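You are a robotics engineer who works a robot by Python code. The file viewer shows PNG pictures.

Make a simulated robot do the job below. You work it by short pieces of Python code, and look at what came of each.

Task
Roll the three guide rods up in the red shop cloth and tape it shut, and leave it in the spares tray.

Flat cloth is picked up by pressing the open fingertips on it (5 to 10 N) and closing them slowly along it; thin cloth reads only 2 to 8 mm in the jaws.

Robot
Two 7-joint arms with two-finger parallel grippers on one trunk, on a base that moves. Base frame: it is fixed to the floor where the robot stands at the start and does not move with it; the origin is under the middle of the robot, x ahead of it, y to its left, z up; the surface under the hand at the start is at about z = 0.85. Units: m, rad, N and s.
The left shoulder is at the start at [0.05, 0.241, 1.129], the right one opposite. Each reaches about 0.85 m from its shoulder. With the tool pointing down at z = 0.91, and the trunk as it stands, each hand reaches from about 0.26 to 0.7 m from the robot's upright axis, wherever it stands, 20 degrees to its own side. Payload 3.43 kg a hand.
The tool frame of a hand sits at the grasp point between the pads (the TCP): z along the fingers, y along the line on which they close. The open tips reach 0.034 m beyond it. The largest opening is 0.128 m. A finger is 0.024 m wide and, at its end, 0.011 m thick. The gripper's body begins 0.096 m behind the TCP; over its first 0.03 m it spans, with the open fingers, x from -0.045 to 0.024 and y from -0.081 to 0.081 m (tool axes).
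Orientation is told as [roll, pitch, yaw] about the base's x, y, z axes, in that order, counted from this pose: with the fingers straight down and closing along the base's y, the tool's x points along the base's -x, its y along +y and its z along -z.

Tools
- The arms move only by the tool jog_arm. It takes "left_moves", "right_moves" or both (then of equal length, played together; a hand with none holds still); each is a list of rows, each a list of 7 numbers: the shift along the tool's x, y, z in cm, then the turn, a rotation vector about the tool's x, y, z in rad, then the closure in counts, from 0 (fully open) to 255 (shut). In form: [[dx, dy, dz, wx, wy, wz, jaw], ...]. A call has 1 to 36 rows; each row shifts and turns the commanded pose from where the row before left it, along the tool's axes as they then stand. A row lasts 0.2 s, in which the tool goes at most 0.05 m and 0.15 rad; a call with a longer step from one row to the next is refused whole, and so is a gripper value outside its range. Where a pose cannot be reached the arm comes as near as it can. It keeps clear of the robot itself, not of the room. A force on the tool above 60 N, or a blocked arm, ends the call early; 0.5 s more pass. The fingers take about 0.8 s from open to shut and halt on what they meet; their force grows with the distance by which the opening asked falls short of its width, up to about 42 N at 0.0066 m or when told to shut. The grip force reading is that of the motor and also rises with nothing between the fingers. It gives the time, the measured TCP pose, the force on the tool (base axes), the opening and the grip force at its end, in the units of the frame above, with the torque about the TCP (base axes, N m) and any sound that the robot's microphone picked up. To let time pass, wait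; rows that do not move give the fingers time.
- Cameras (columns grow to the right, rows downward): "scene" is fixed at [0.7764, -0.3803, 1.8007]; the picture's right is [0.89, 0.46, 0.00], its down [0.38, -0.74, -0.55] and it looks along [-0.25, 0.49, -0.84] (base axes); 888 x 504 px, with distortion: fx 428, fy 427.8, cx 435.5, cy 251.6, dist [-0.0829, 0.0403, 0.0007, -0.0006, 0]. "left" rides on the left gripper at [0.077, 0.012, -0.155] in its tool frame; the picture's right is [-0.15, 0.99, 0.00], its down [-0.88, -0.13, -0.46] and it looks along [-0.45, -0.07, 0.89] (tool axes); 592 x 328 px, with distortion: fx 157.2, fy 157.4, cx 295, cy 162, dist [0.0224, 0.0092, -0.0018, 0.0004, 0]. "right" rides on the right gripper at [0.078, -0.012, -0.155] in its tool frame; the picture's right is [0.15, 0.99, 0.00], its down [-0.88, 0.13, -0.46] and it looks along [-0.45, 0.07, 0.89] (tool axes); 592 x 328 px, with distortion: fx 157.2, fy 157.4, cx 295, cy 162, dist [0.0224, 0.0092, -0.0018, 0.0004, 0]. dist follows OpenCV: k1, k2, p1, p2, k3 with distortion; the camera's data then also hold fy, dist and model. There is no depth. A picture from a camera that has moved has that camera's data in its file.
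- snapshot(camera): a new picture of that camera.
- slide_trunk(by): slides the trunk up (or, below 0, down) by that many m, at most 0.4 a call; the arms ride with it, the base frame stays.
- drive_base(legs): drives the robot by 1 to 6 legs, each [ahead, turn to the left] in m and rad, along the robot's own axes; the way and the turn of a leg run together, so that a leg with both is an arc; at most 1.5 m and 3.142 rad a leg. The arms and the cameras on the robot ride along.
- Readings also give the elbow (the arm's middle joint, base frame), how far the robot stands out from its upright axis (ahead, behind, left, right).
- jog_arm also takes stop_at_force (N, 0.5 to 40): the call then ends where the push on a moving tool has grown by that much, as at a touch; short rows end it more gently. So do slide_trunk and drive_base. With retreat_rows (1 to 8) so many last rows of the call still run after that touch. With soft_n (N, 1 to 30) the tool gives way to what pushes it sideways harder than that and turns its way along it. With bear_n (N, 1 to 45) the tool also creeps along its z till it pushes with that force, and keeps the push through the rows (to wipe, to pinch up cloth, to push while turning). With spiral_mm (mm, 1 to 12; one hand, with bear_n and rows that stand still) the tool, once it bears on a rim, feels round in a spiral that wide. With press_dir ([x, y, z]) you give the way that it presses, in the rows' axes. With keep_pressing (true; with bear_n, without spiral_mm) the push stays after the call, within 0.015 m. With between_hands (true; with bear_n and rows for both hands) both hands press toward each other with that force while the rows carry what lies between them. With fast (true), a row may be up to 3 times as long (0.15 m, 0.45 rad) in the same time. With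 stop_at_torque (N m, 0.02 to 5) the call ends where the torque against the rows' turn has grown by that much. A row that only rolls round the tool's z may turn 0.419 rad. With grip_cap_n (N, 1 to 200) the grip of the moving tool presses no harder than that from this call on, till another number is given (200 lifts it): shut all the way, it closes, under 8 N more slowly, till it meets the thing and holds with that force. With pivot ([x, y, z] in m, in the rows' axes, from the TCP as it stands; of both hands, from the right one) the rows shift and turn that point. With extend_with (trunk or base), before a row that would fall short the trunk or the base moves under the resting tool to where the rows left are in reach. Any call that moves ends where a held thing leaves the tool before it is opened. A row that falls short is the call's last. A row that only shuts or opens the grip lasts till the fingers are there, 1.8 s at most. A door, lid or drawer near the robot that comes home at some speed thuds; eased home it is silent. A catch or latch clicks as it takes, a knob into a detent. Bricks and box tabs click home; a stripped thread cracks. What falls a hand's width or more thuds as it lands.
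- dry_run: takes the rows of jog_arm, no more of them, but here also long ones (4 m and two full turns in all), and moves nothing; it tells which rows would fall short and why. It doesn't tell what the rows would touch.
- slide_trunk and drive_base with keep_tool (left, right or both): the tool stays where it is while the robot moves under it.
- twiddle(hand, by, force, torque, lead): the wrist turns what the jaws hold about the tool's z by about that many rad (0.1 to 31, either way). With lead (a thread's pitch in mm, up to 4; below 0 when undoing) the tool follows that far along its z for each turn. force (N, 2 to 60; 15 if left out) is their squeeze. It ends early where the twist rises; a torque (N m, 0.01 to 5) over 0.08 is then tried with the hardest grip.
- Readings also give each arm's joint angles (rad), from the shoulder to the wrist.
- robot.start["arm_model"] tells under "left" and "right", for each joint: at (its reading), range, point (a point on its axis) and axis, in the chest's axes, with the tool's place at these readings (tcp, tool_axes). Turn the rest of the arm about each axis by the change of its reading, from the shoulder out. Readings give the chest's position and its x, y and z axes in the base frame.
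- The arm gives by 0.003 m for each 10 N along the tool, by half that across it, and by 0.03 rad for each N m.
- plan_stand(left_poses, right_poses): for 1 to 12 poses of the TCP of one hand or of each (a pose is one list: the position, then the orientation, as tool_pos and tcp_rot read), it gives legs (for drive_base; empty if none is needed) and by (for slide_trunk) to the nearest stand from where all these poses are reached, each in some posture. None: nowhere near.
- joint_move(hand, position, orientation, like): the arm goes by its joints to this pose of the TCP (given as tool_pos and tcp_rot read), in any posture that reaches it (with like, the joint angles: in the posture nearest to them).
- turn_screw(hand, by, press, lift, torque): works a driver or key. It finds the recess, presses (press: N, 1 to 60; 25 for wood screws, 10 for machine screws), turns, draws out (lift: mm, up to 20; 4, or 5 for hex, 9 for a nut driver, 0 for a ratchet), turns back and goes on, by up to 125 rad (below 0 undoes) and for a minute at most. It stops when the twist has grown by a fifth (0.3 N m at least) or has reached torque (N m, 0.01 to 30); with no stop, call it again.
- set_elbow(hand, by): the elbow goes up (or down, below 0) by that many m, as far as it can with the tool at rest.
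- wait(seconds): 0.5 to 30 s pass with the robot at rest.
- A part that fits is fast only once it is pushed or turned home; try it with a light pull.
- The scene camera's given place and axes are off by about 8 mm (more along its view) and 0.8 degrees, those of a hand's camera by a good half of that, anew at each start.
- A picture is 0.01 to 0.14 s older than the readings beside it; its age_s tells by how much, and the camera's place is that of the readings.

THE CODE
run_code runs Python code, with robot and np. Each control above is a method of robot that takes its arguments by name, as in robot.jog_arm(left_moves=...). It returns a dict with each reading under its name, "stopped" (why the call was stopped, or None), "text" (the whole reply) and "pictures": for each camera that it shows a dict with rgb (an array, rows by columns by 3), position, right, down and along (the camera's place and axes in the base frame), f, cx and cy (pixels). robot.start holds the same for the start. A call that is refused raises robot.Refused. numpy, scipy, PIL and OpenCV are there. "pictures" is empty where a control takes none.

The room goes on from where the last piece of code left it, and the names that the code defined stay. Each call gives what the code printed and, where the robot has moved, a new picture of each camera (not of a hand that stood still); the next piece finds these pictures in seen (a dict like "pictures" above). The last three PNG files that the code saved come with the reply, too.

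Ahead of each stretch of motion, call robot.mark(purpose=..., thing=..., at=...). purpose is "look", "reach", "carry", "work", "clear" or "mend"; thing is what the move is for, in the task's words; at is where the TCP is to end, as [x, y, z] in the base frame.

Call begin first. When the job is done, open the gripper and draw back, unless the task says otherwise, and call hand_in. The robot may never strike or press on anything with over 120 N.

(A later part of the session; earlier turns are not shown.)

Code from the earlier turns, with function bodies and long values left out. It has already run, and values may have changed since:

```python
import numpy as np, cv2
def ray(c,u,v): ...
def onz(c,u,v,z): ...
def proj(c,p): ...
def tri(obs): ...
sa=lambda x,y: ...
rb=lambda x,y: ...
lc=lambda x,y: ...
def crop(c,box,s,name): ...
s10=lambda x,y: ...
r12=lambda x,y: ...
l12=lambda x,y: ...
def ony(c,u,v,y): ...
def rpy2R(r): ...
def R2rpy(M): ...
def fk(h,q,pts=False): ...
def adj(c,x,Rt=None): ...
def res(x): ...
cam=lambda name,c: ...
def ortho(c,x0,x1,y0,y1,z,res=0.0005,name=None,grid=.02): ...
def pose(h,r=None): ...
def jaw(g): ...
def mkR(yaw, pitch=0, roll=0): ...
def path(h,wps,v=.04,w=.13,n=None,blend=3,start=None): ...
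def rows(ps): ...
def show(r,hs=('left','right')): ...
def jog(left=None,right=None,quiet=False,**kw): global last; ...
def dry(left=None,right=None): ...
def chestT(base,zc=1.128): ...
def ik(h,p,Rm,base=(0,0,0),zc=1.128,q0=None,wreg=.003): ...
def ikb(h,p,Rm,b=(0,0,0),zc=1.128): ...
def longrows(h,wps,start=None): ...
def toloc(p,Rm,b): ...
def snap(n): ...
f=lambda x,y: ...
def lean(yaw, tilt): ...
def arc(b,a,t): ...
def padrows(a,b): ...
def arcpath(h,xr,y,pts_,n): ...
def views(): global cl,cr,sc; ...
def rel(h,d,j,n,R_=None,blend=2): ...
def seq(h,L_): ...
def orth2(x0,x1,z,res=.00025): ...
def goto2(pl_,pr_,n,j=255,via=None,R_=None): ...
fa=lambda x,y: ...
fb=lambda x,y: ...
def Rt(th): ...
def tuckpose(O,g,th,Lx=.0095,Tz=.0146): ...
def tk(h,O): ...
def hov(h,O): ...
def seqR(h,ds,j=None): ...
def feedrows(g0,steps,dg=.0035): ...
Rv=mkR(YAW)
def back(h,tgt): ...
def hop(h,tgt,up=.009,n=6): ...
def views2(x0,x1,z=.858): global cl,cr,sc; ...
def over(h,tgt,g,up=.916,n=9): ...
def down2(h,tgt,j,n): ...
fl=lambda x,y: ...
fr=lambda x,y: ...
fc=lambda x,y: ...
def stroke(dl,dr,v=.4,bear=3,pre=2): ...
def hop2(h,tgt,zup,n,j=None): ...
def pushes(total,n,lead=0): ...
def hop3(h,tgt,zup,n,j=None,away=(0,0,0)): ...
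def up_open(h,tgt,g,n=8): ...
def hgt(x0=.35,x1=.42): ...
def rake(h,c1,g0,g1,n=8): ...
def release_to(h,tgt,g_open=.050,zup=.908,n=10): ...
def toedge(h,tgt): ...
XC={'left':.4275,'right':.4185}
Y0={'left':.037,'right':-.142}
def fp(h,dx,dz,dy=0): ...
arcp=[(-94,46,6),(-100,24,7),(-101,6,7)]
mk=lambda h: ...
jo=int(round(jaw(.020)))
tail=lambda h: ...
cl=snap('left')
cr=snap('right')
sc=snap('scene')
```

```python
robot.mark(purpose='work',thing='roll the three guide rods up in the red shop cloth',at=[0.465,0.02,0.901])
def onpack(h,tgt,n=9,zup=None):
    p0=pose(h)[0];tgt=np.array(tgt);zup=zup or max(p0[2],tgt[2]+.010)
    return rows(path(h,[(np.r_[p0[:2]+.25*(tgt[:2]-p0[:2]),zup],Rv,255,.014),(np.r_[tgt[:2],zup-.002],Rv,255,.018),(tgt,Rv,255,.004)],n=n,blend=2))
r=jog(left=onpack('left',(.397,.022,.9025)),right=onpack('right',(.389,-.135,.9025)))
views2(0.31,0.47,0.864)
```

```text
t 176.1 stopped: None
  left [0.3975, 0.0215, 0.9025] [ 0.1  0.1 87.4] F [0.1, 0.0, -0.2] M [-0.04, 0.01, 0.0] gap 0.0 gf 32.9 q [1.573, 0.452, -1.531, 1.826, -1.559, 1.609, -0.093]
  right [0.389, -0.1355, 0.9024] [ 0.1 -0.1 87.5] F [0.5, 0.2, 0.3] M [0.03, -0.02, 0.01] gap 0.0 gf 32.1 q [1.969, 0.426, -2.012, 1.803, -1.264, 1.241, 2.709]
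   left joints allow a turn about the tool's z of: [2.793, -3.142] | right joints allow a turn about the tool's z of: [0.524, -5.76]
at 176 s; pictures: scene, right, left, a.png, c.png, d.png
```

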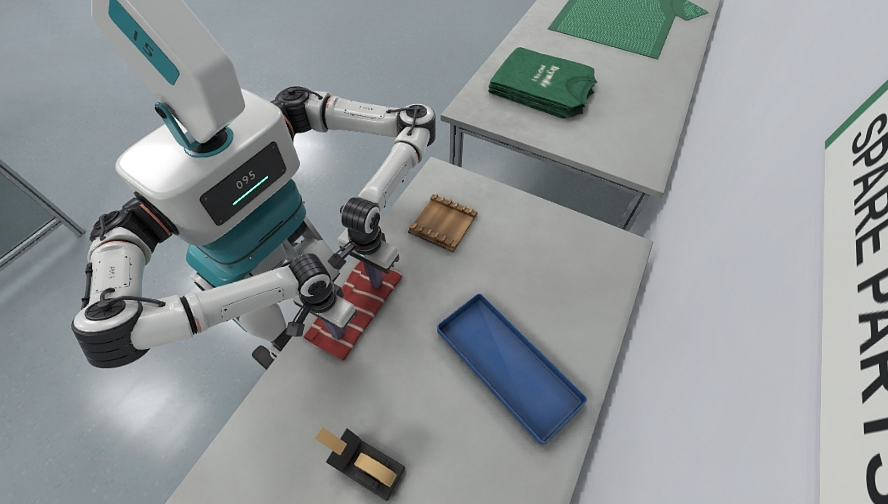

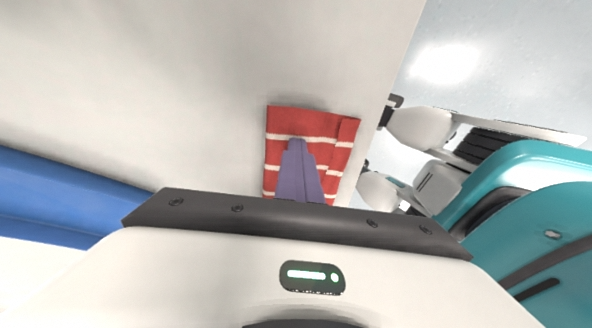

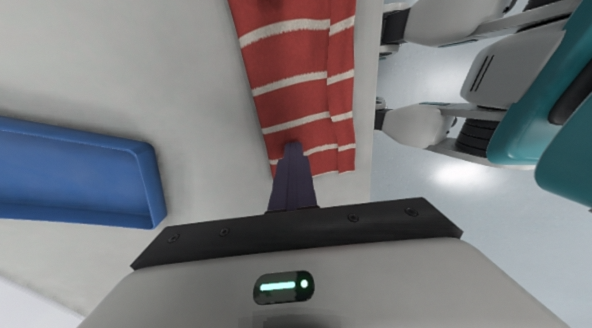

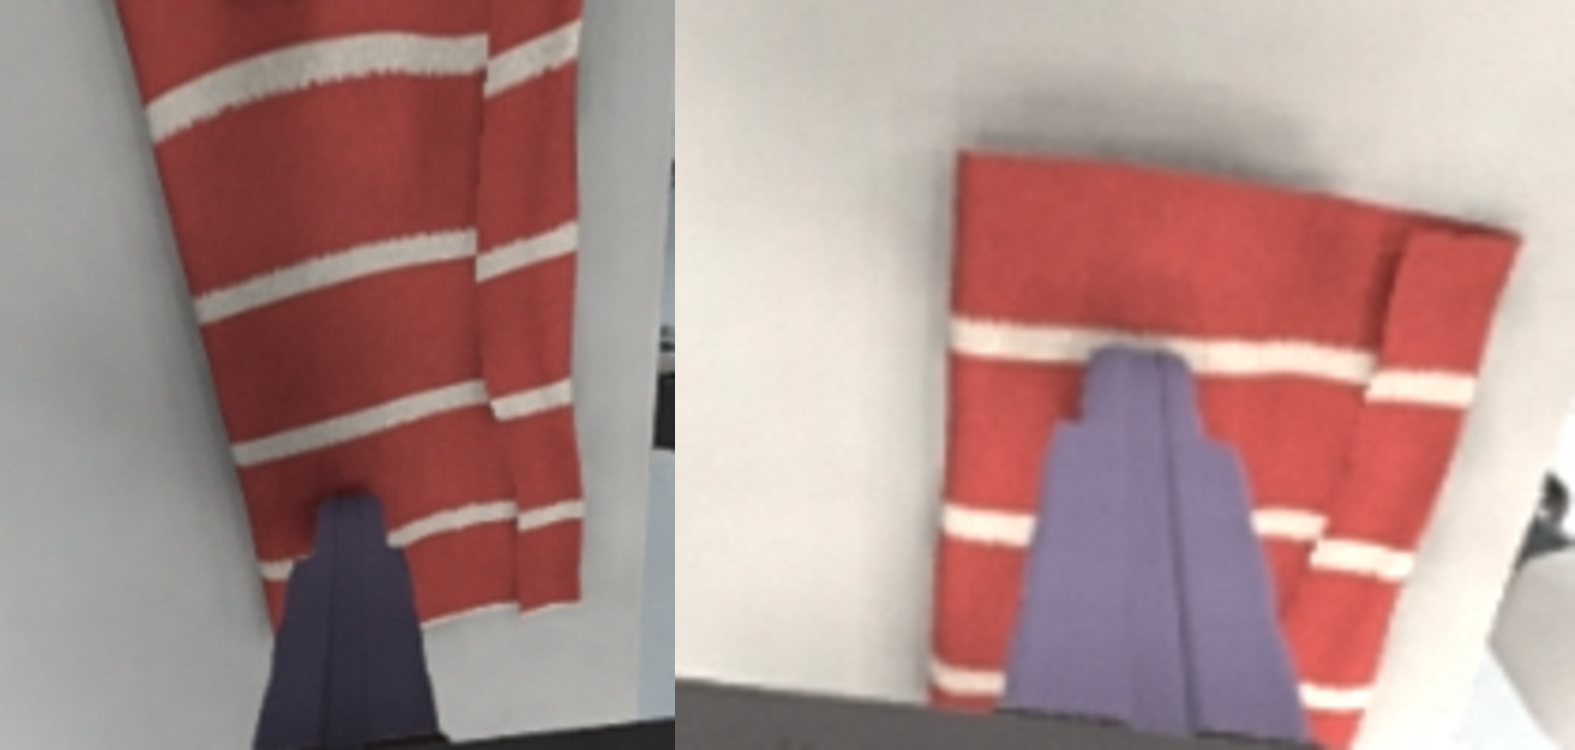

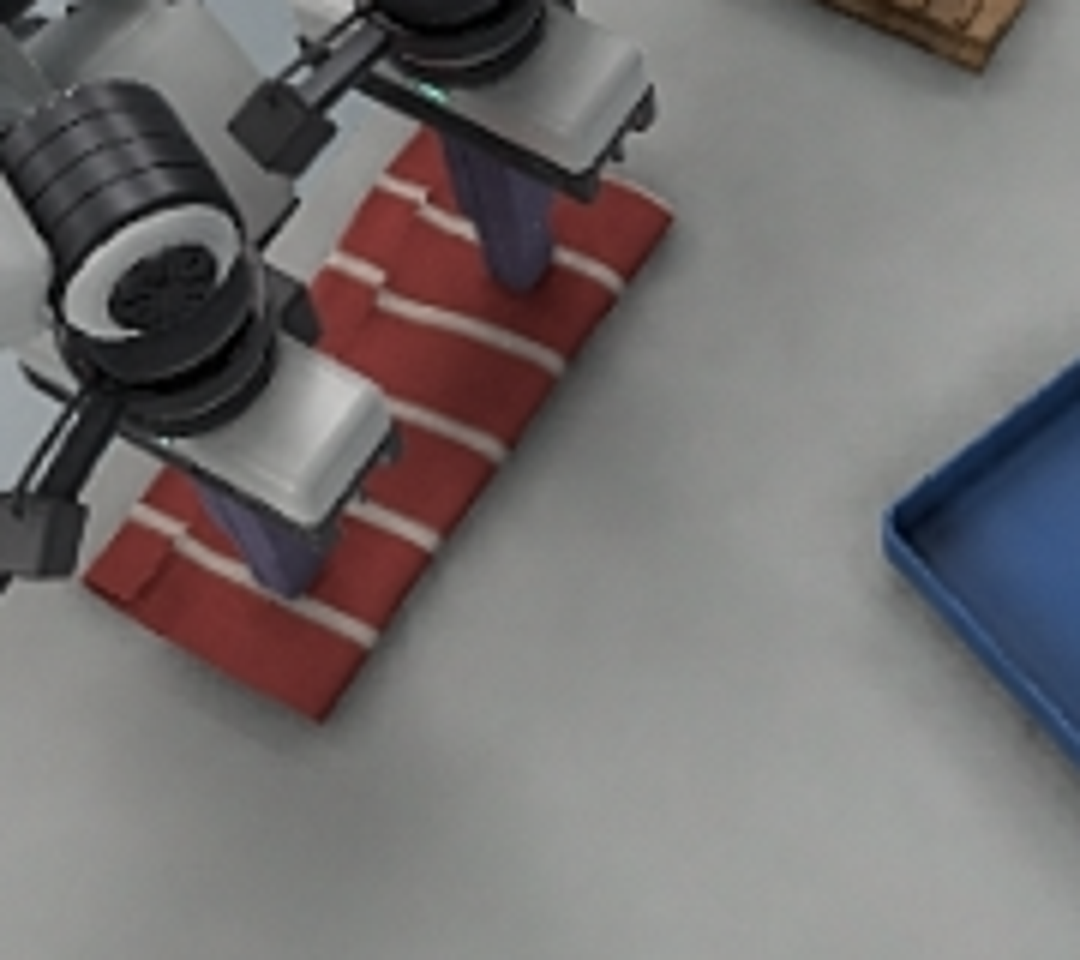

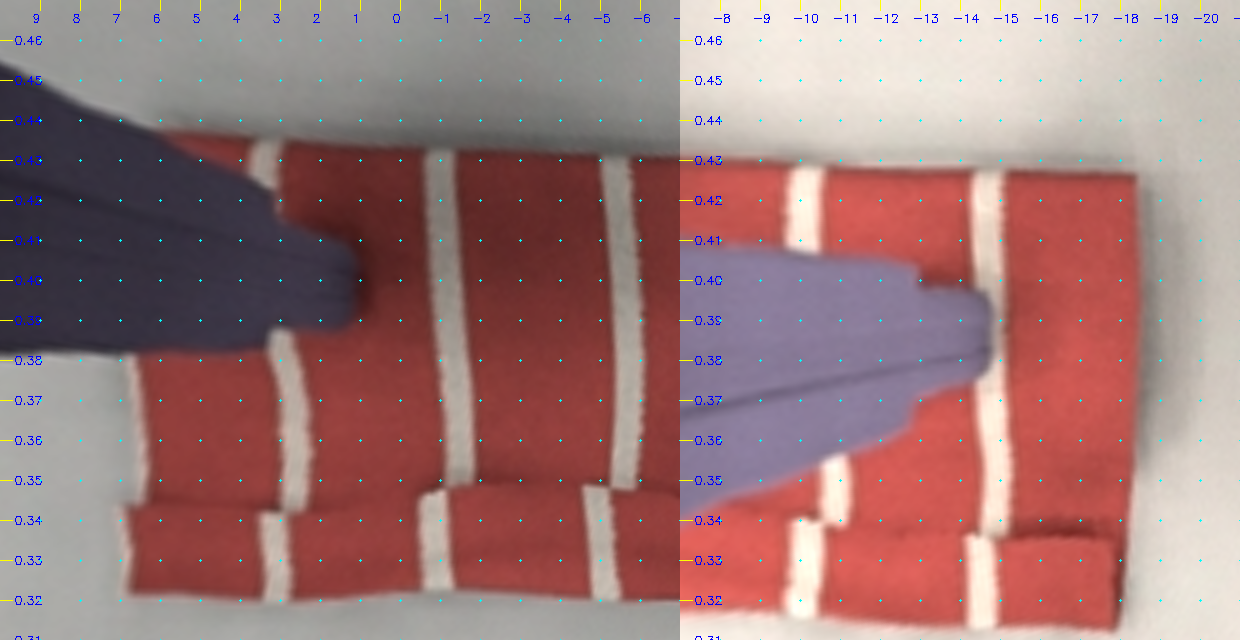

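```python
r=stroke(.036,.036,v=.45,bear=3.5,pre=3)
views2(0.33,0.49,0.864)
```

```text
t 178.8 stopped: None
  left [0.434, 0.0199, 0.8987] [ 0.1  0.1 87.4] F [0.2, -0.8, 3.4] M [-0.01, -0.04, 0.02] gap 0.0 gf 32.8 q [1.567, 0.429, -1.532, 1.686, -1.569, 1.606, -0.209]
  right [0.4243, -0.1372, 0.8996] [-0.1 -0.1 87.4] F [0.0, -0.3, 4.1] M [0.02, 0.02, 0.0] gap 0.0 gf 33.2 q [1.927, 0.377, -2.004, 1.644, -1.25, 1.267, 2.611]
   left joints allow a turn about the tool's z of: [2.793, -3.142] | right joints allow a turn about the tool's z of: [0.698, -5.585]
at 179 s; pictures: scene, right, left, a.png, c.png, d.png
```

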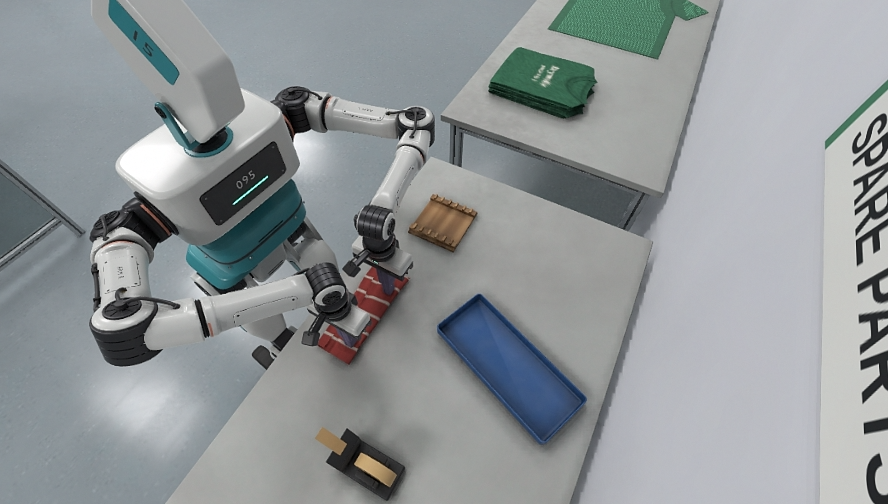

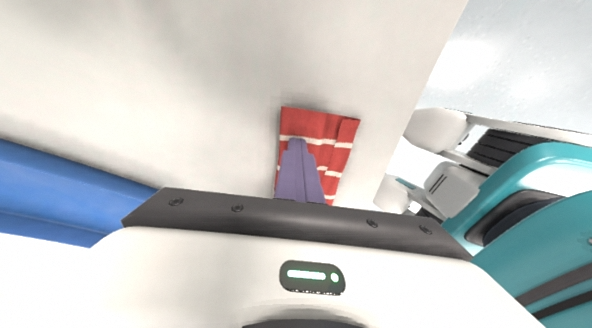

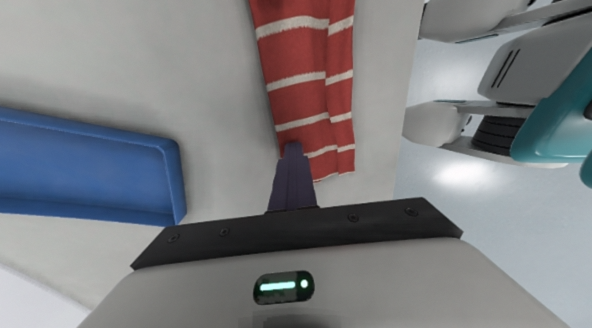

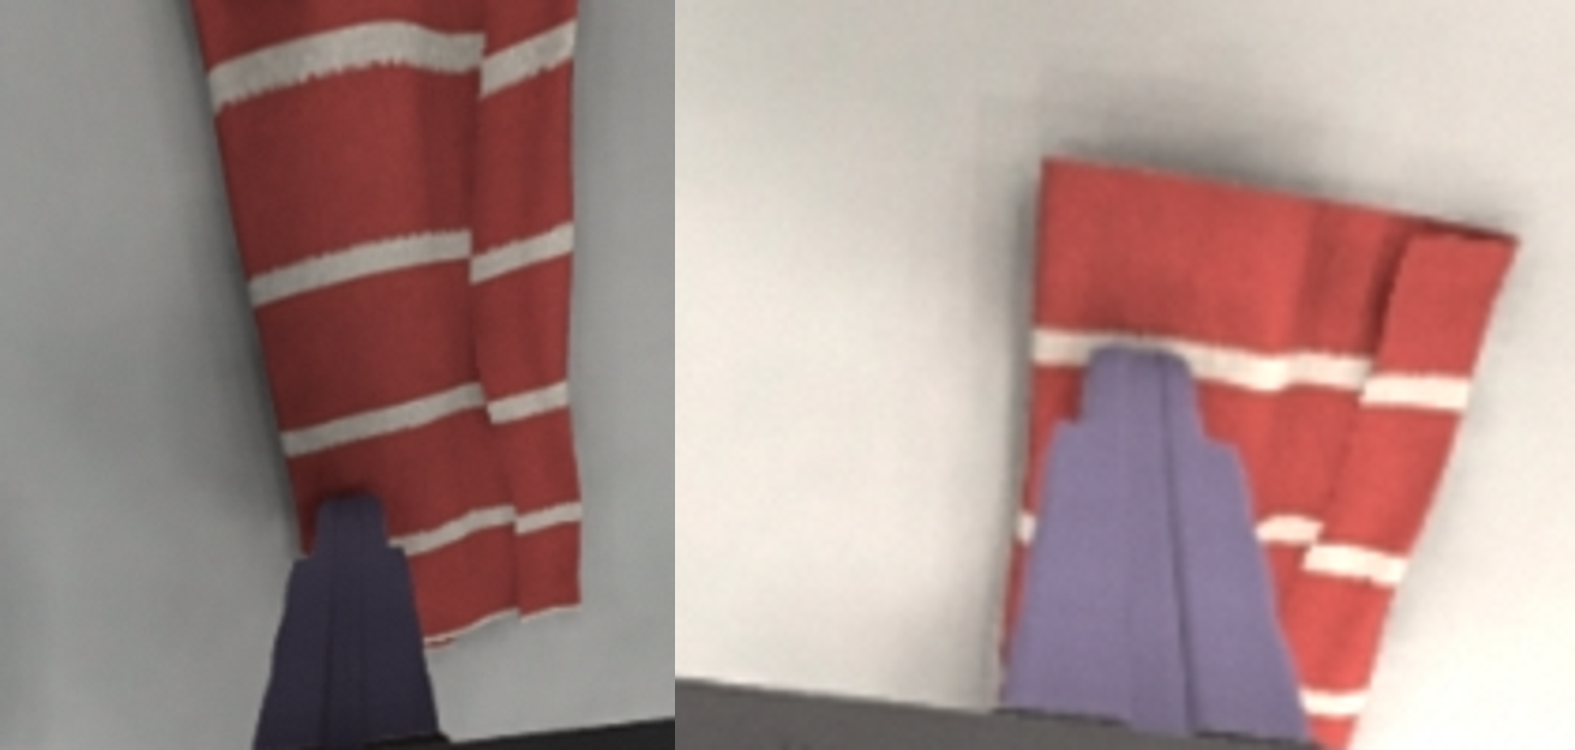

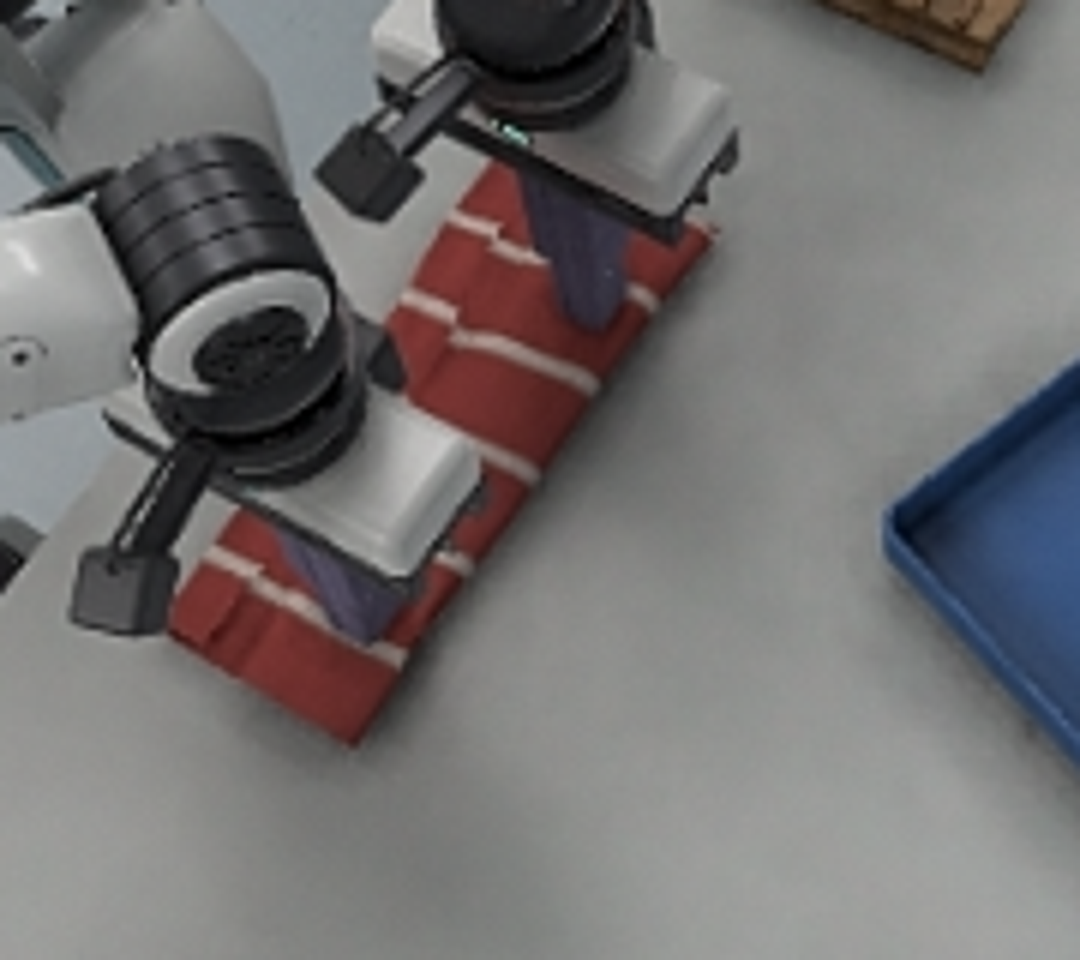

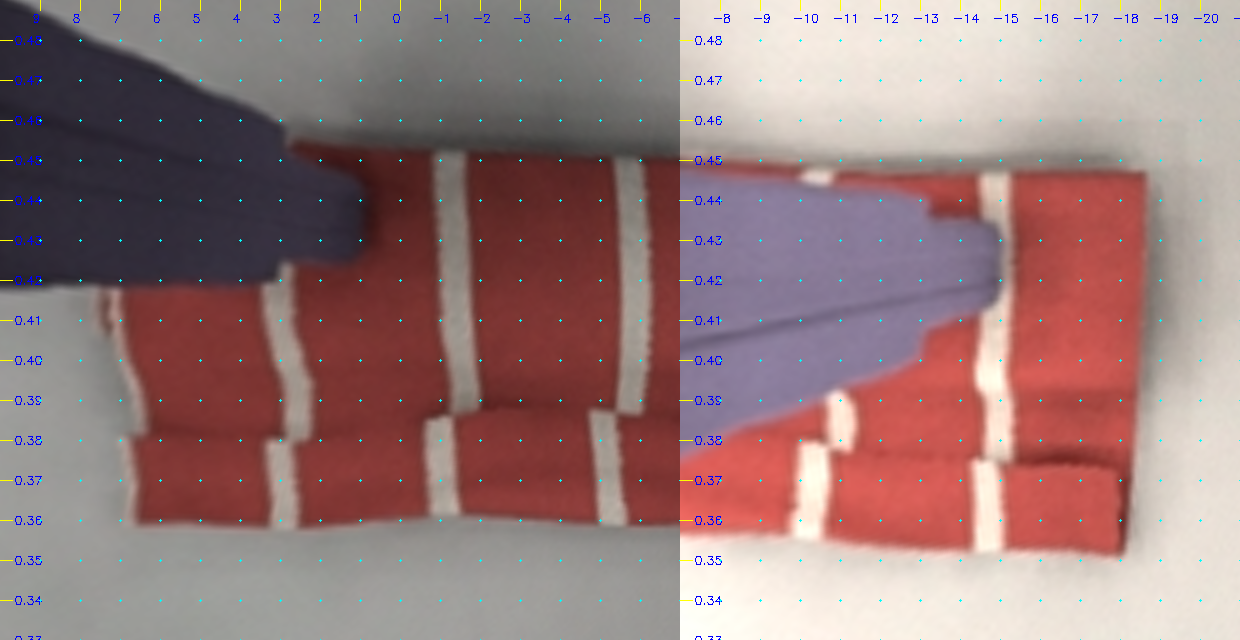

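```python
r=stroke(.028,.029,v=.5,bear=3.5,pre=0)
views2(0.35,0.51,0.864)
```

```text
t 180.7 stopped: None
  left [0.4609, 0.0195, 0.8985] [ 0.1  0.1 87.4] F [0.1, 0.5, 5.0] M [0.04, 0.0, -0.03] gap 0.0 gf 32.3 q [1.567, 0.4, -1.532, 1.567, -1.573, 1.606, -0.3]
  right [0.4529, -0.1392, 0.9003] [ 0.1 -0.1 87.5] F [-0.2, 0.6, 4.6] M [-0.04, 0.02, -0.04] gap 0.0 gf 32.5 q [1.894, 0.333, -1.993, 1.506, -1.234, 1.293, 2.525]
   left joints allow a turn about the tool's z of: [2.618, -3.316] | right joints allow a turn about the tool's z of: [0.524, -5.585]
at 181 s; pictures: scene, right, left, a.png, c.png, d.png
```

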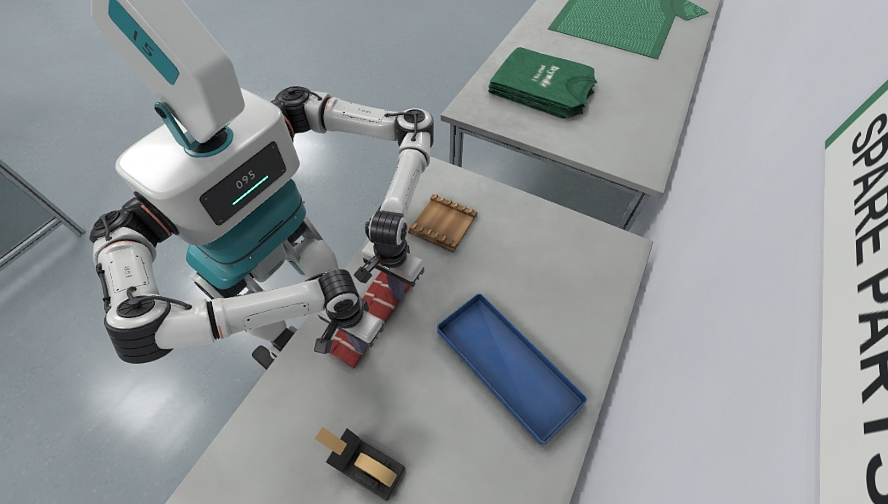

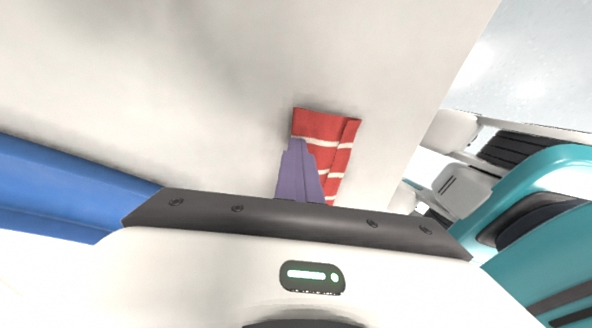

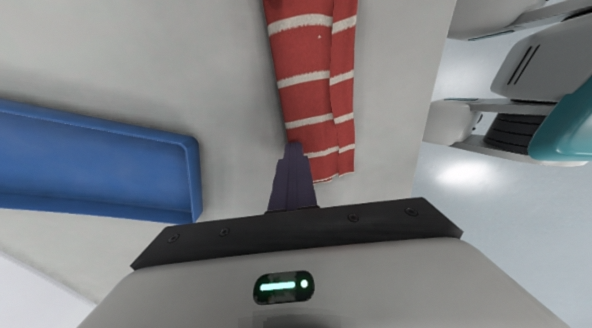

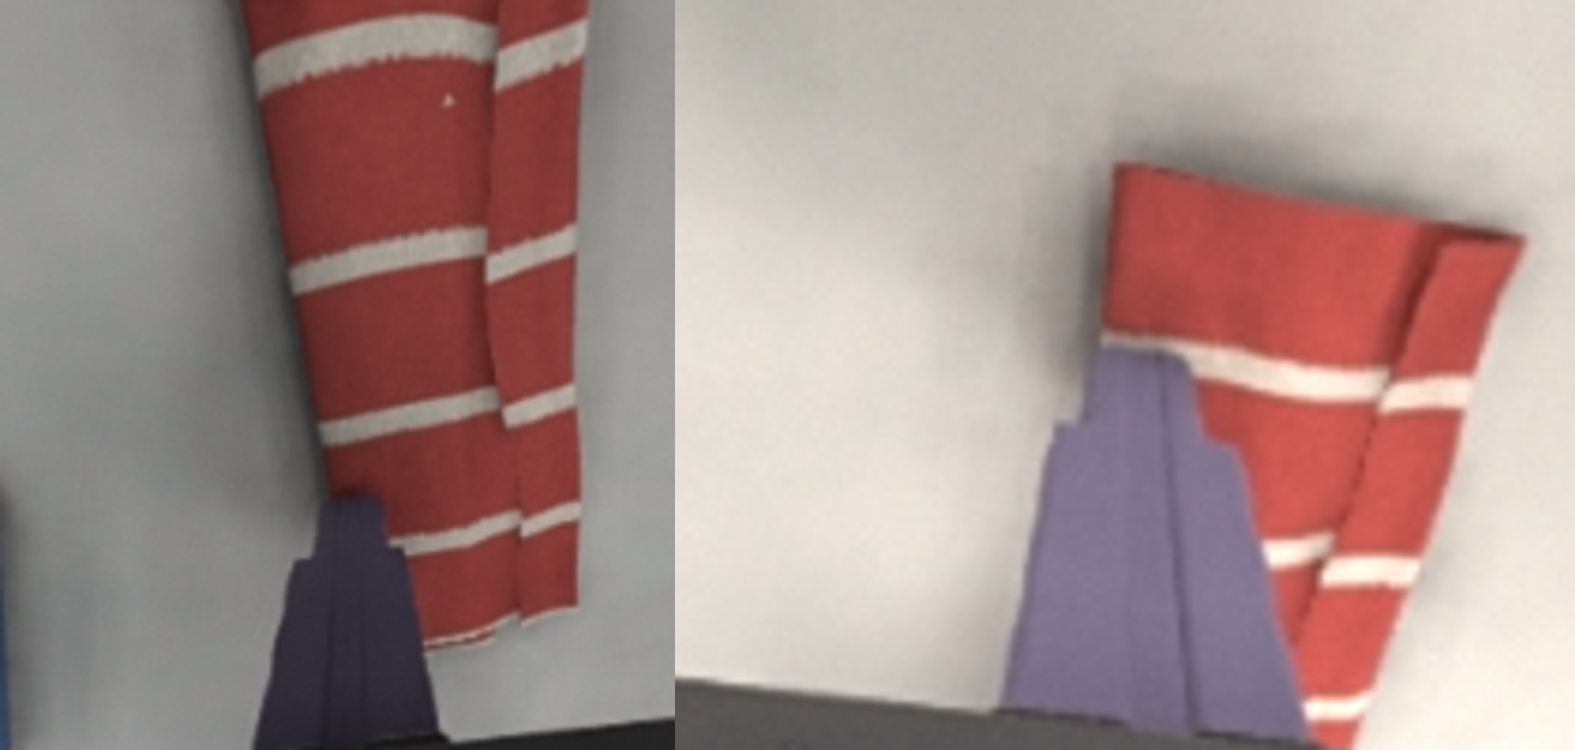

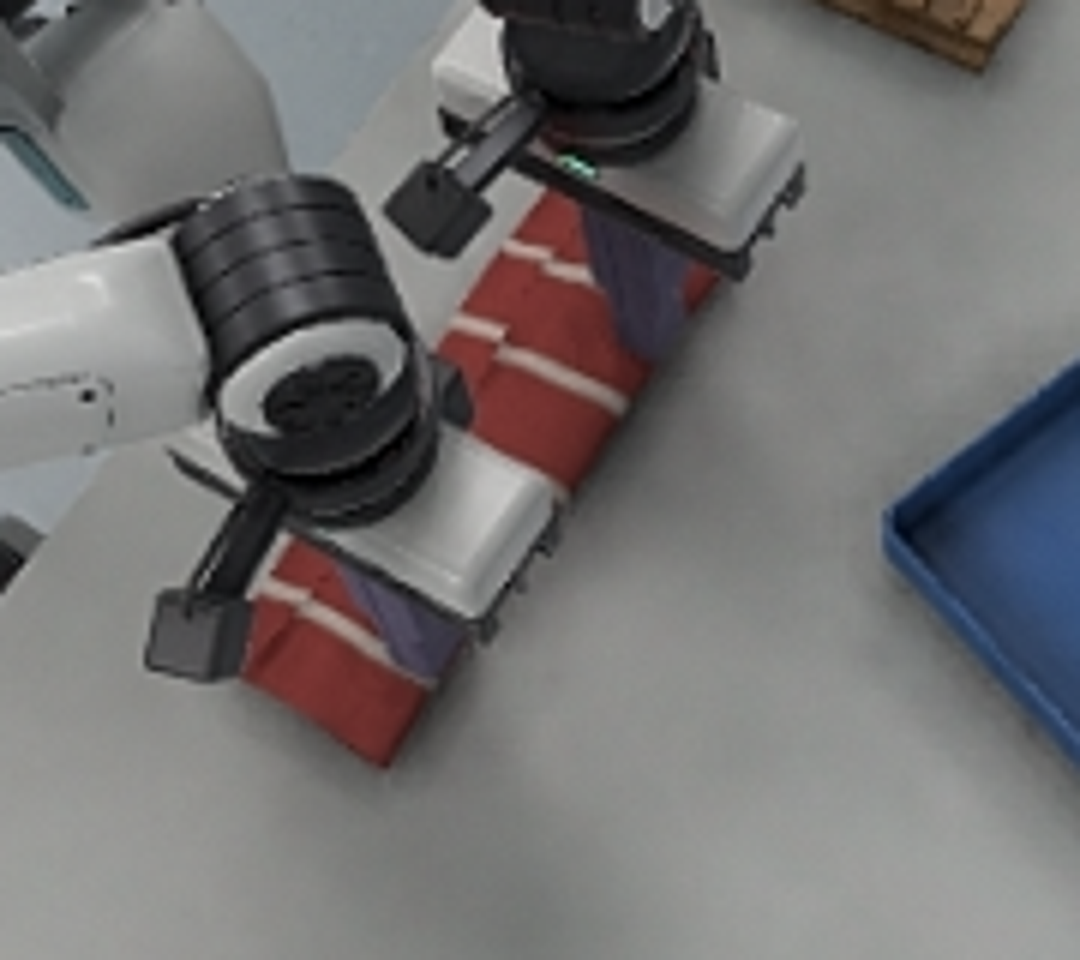

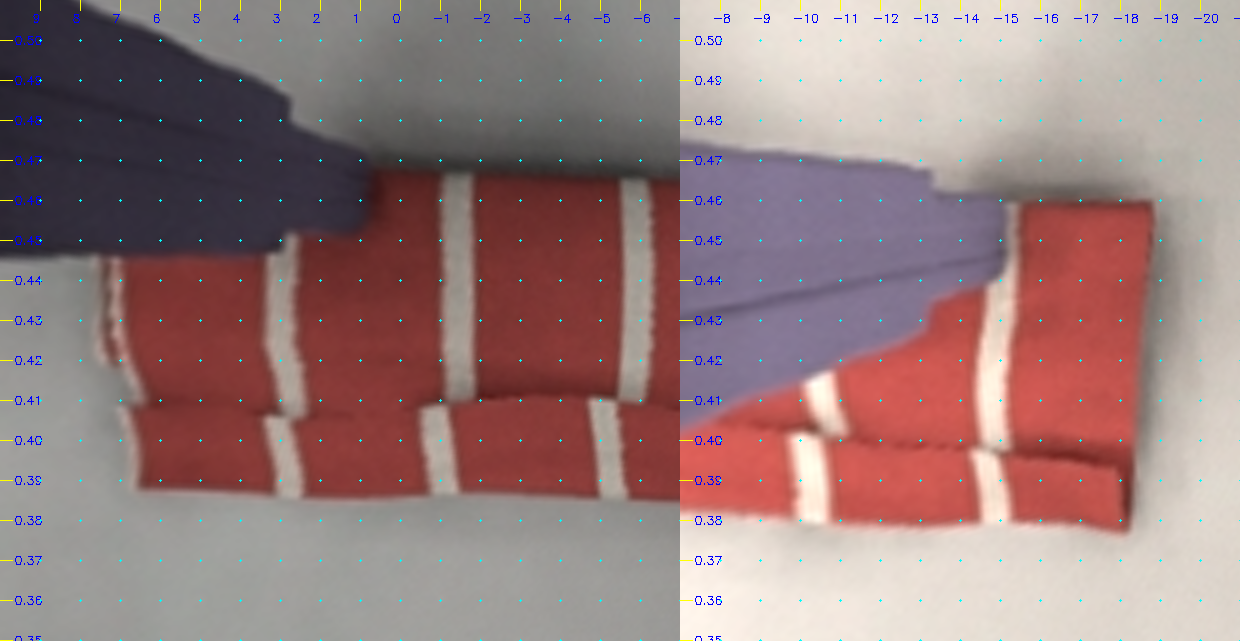

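```python
S_=lambda u,v:(sc,290+u/6-.5,240+v/6-.5)
L_=lambda u,v:(cl,200+u/3.75-.5,10+v/3.75-.5)
R_=lambda u,v:(cr,220+(u-675)/6-.5,80+v/6-.5)
for nm,o in dict(e1=[S_(550,255),L_(522,525)],e2=[S_(503,335),L_(505,415)],f1=[S_(505,243),L_(578,510)],f2=[S_(455,320),L_(575,395)],e5=[S_(310,598),R_(1383,398)],f5=[S_(260,583),R_(1470,390)],e4=[L_(497,70),R_(1322,572)],f4=[L_(585,38),R_(1418,570)],front2=[S_(622,408),L_(322,435)]).items():
    p,e=tri(o);print(nm,p.round(4),e)
crop(cl,(290,0,365,190),8,'a.png');crop(cr,(285,95,370,210),11,'b.png')
```

```text
e1 [0.4093 0.0226 0.8836] [0.0021, 0.0021]
e2 [ 0.4117 -0.0151  0.8844] [0.0009, 0.0009]
f1 [0.4005 0.0085 0.9097] [0.0014, 0.0014]
f2 [ 0.3897 -0.0158  0.8793] [0.0019, 0.0019]
e5 [ 0.3875 -0.1353  0.8375] [0.0016, 0.0016]
f5 [ 0.3576 -0.1333  0.8169] [0.0018, 0.0018]
e4 [ 0.4003 -0.0951  0.8538] [0.0014, 0.0014]
f4 [ 0.3766 -0.0971  0.8518] [0.0022, 0.0022]
front2 [ 0.4655 -0.0158  0.8687] [0.0005, 0.0005]
at 181 s; pictures: a.png, b.png
```

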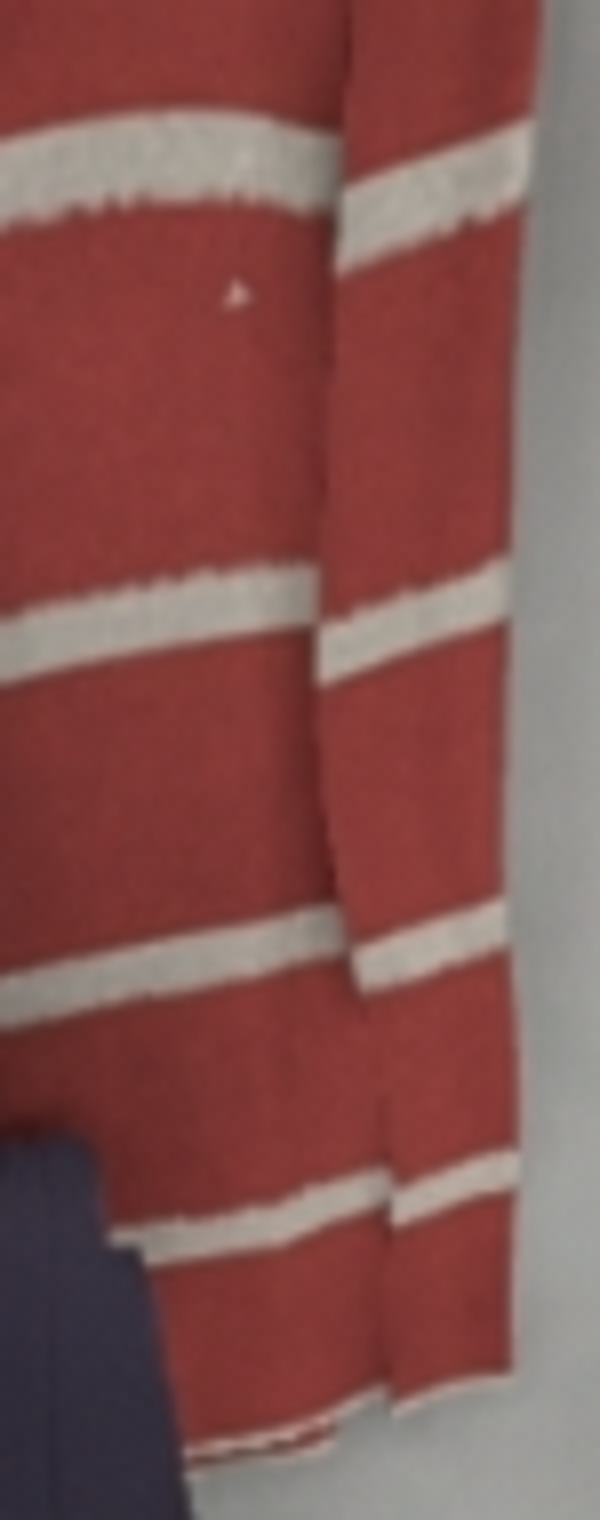

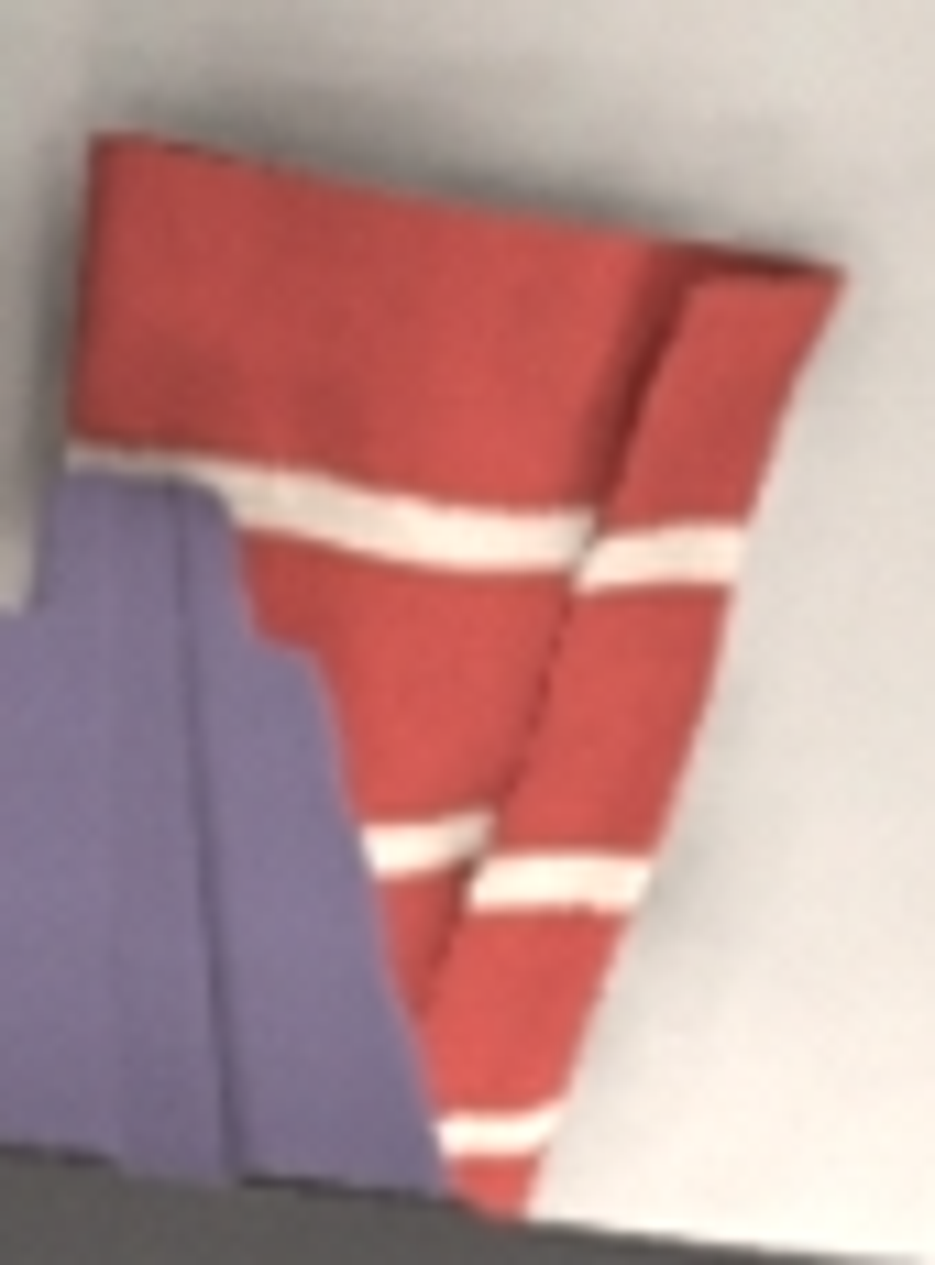

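```python
def hopb(h,tgt,up=.0085,n=7):
    p0=pose(h)[0];tgt=np.array(tgt)
    return rows(path(h,[(p0+[0,0,up],None,None,.005),(np.r_[tgt[:2],p0[2]+up],Rv,None,.012),(tgt,Rv,None,.004)],n=n,blend=2))
r=jog(left=hopb('left',(.4305,.021,.9045),up=.010),right=hopb('right',(.4215,-.136,.904)),quiet=False)
r=stroke(.048,.049,v=.5,bear=3.5,pre=2)
views2(0.38,0.54,0.864)
```

```text
t 182.7 stopped: None
  left [0.432, 0.0188, 0.9037] [ 0.1  0.1 87.5] F [0.5, 0.7, -0.7] M [0.02, 0.01, 0.01] gap 0.0 gf 32.3 q [1.573, 0.428, -1.525, 1.691, -1.562, 1.616, -0.201]
  right [0.4205, -0.1354, 0.9011] [-0.1  0.1 87.5] F [-0.2, -0.2, -0.2] M [0.04, -0.02, -0.05] gap 0.0 gf 32.3 q [1.929, 0.382, -1.997, 1.66, -1.253, 1.271, 2.623]
   left joints allow a turn about the tool's z of: [2.793, -3.142] | right joints allow a turn about the tool's z of: [0.698, -5.585]
t 185.6 stopped: None
  left [0.4804, 0.0178, 0.8999] [ 0.1  0.2 87.5] F [0.4, -0.4, 4.3] M [-0.02, 0.02, 0.0] gap 0.0 gf 31.9 q [1.566, 0.377, -1.529, 1.484, -1.576, 1.607, -0.36]
  right [0.4694, -0.1387, 0.901] [-0.1 -0.1 87.4] F [-0.9, -0.7, 3.4] M [-0.04, 0.04, 0.01] gap 0.0 gf 32.6 q [1.868, 0.3, -1.979, 1.415, -1.23, 1.312, 2.478]
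   left joints allow a turn about the tool's z of: [2.618, -3.316] | right joints allow a turn about the tool's z of: [0.524, -5.411]
at 186 s; pictures: scene, right, left, a.png, c.png, d.png
```

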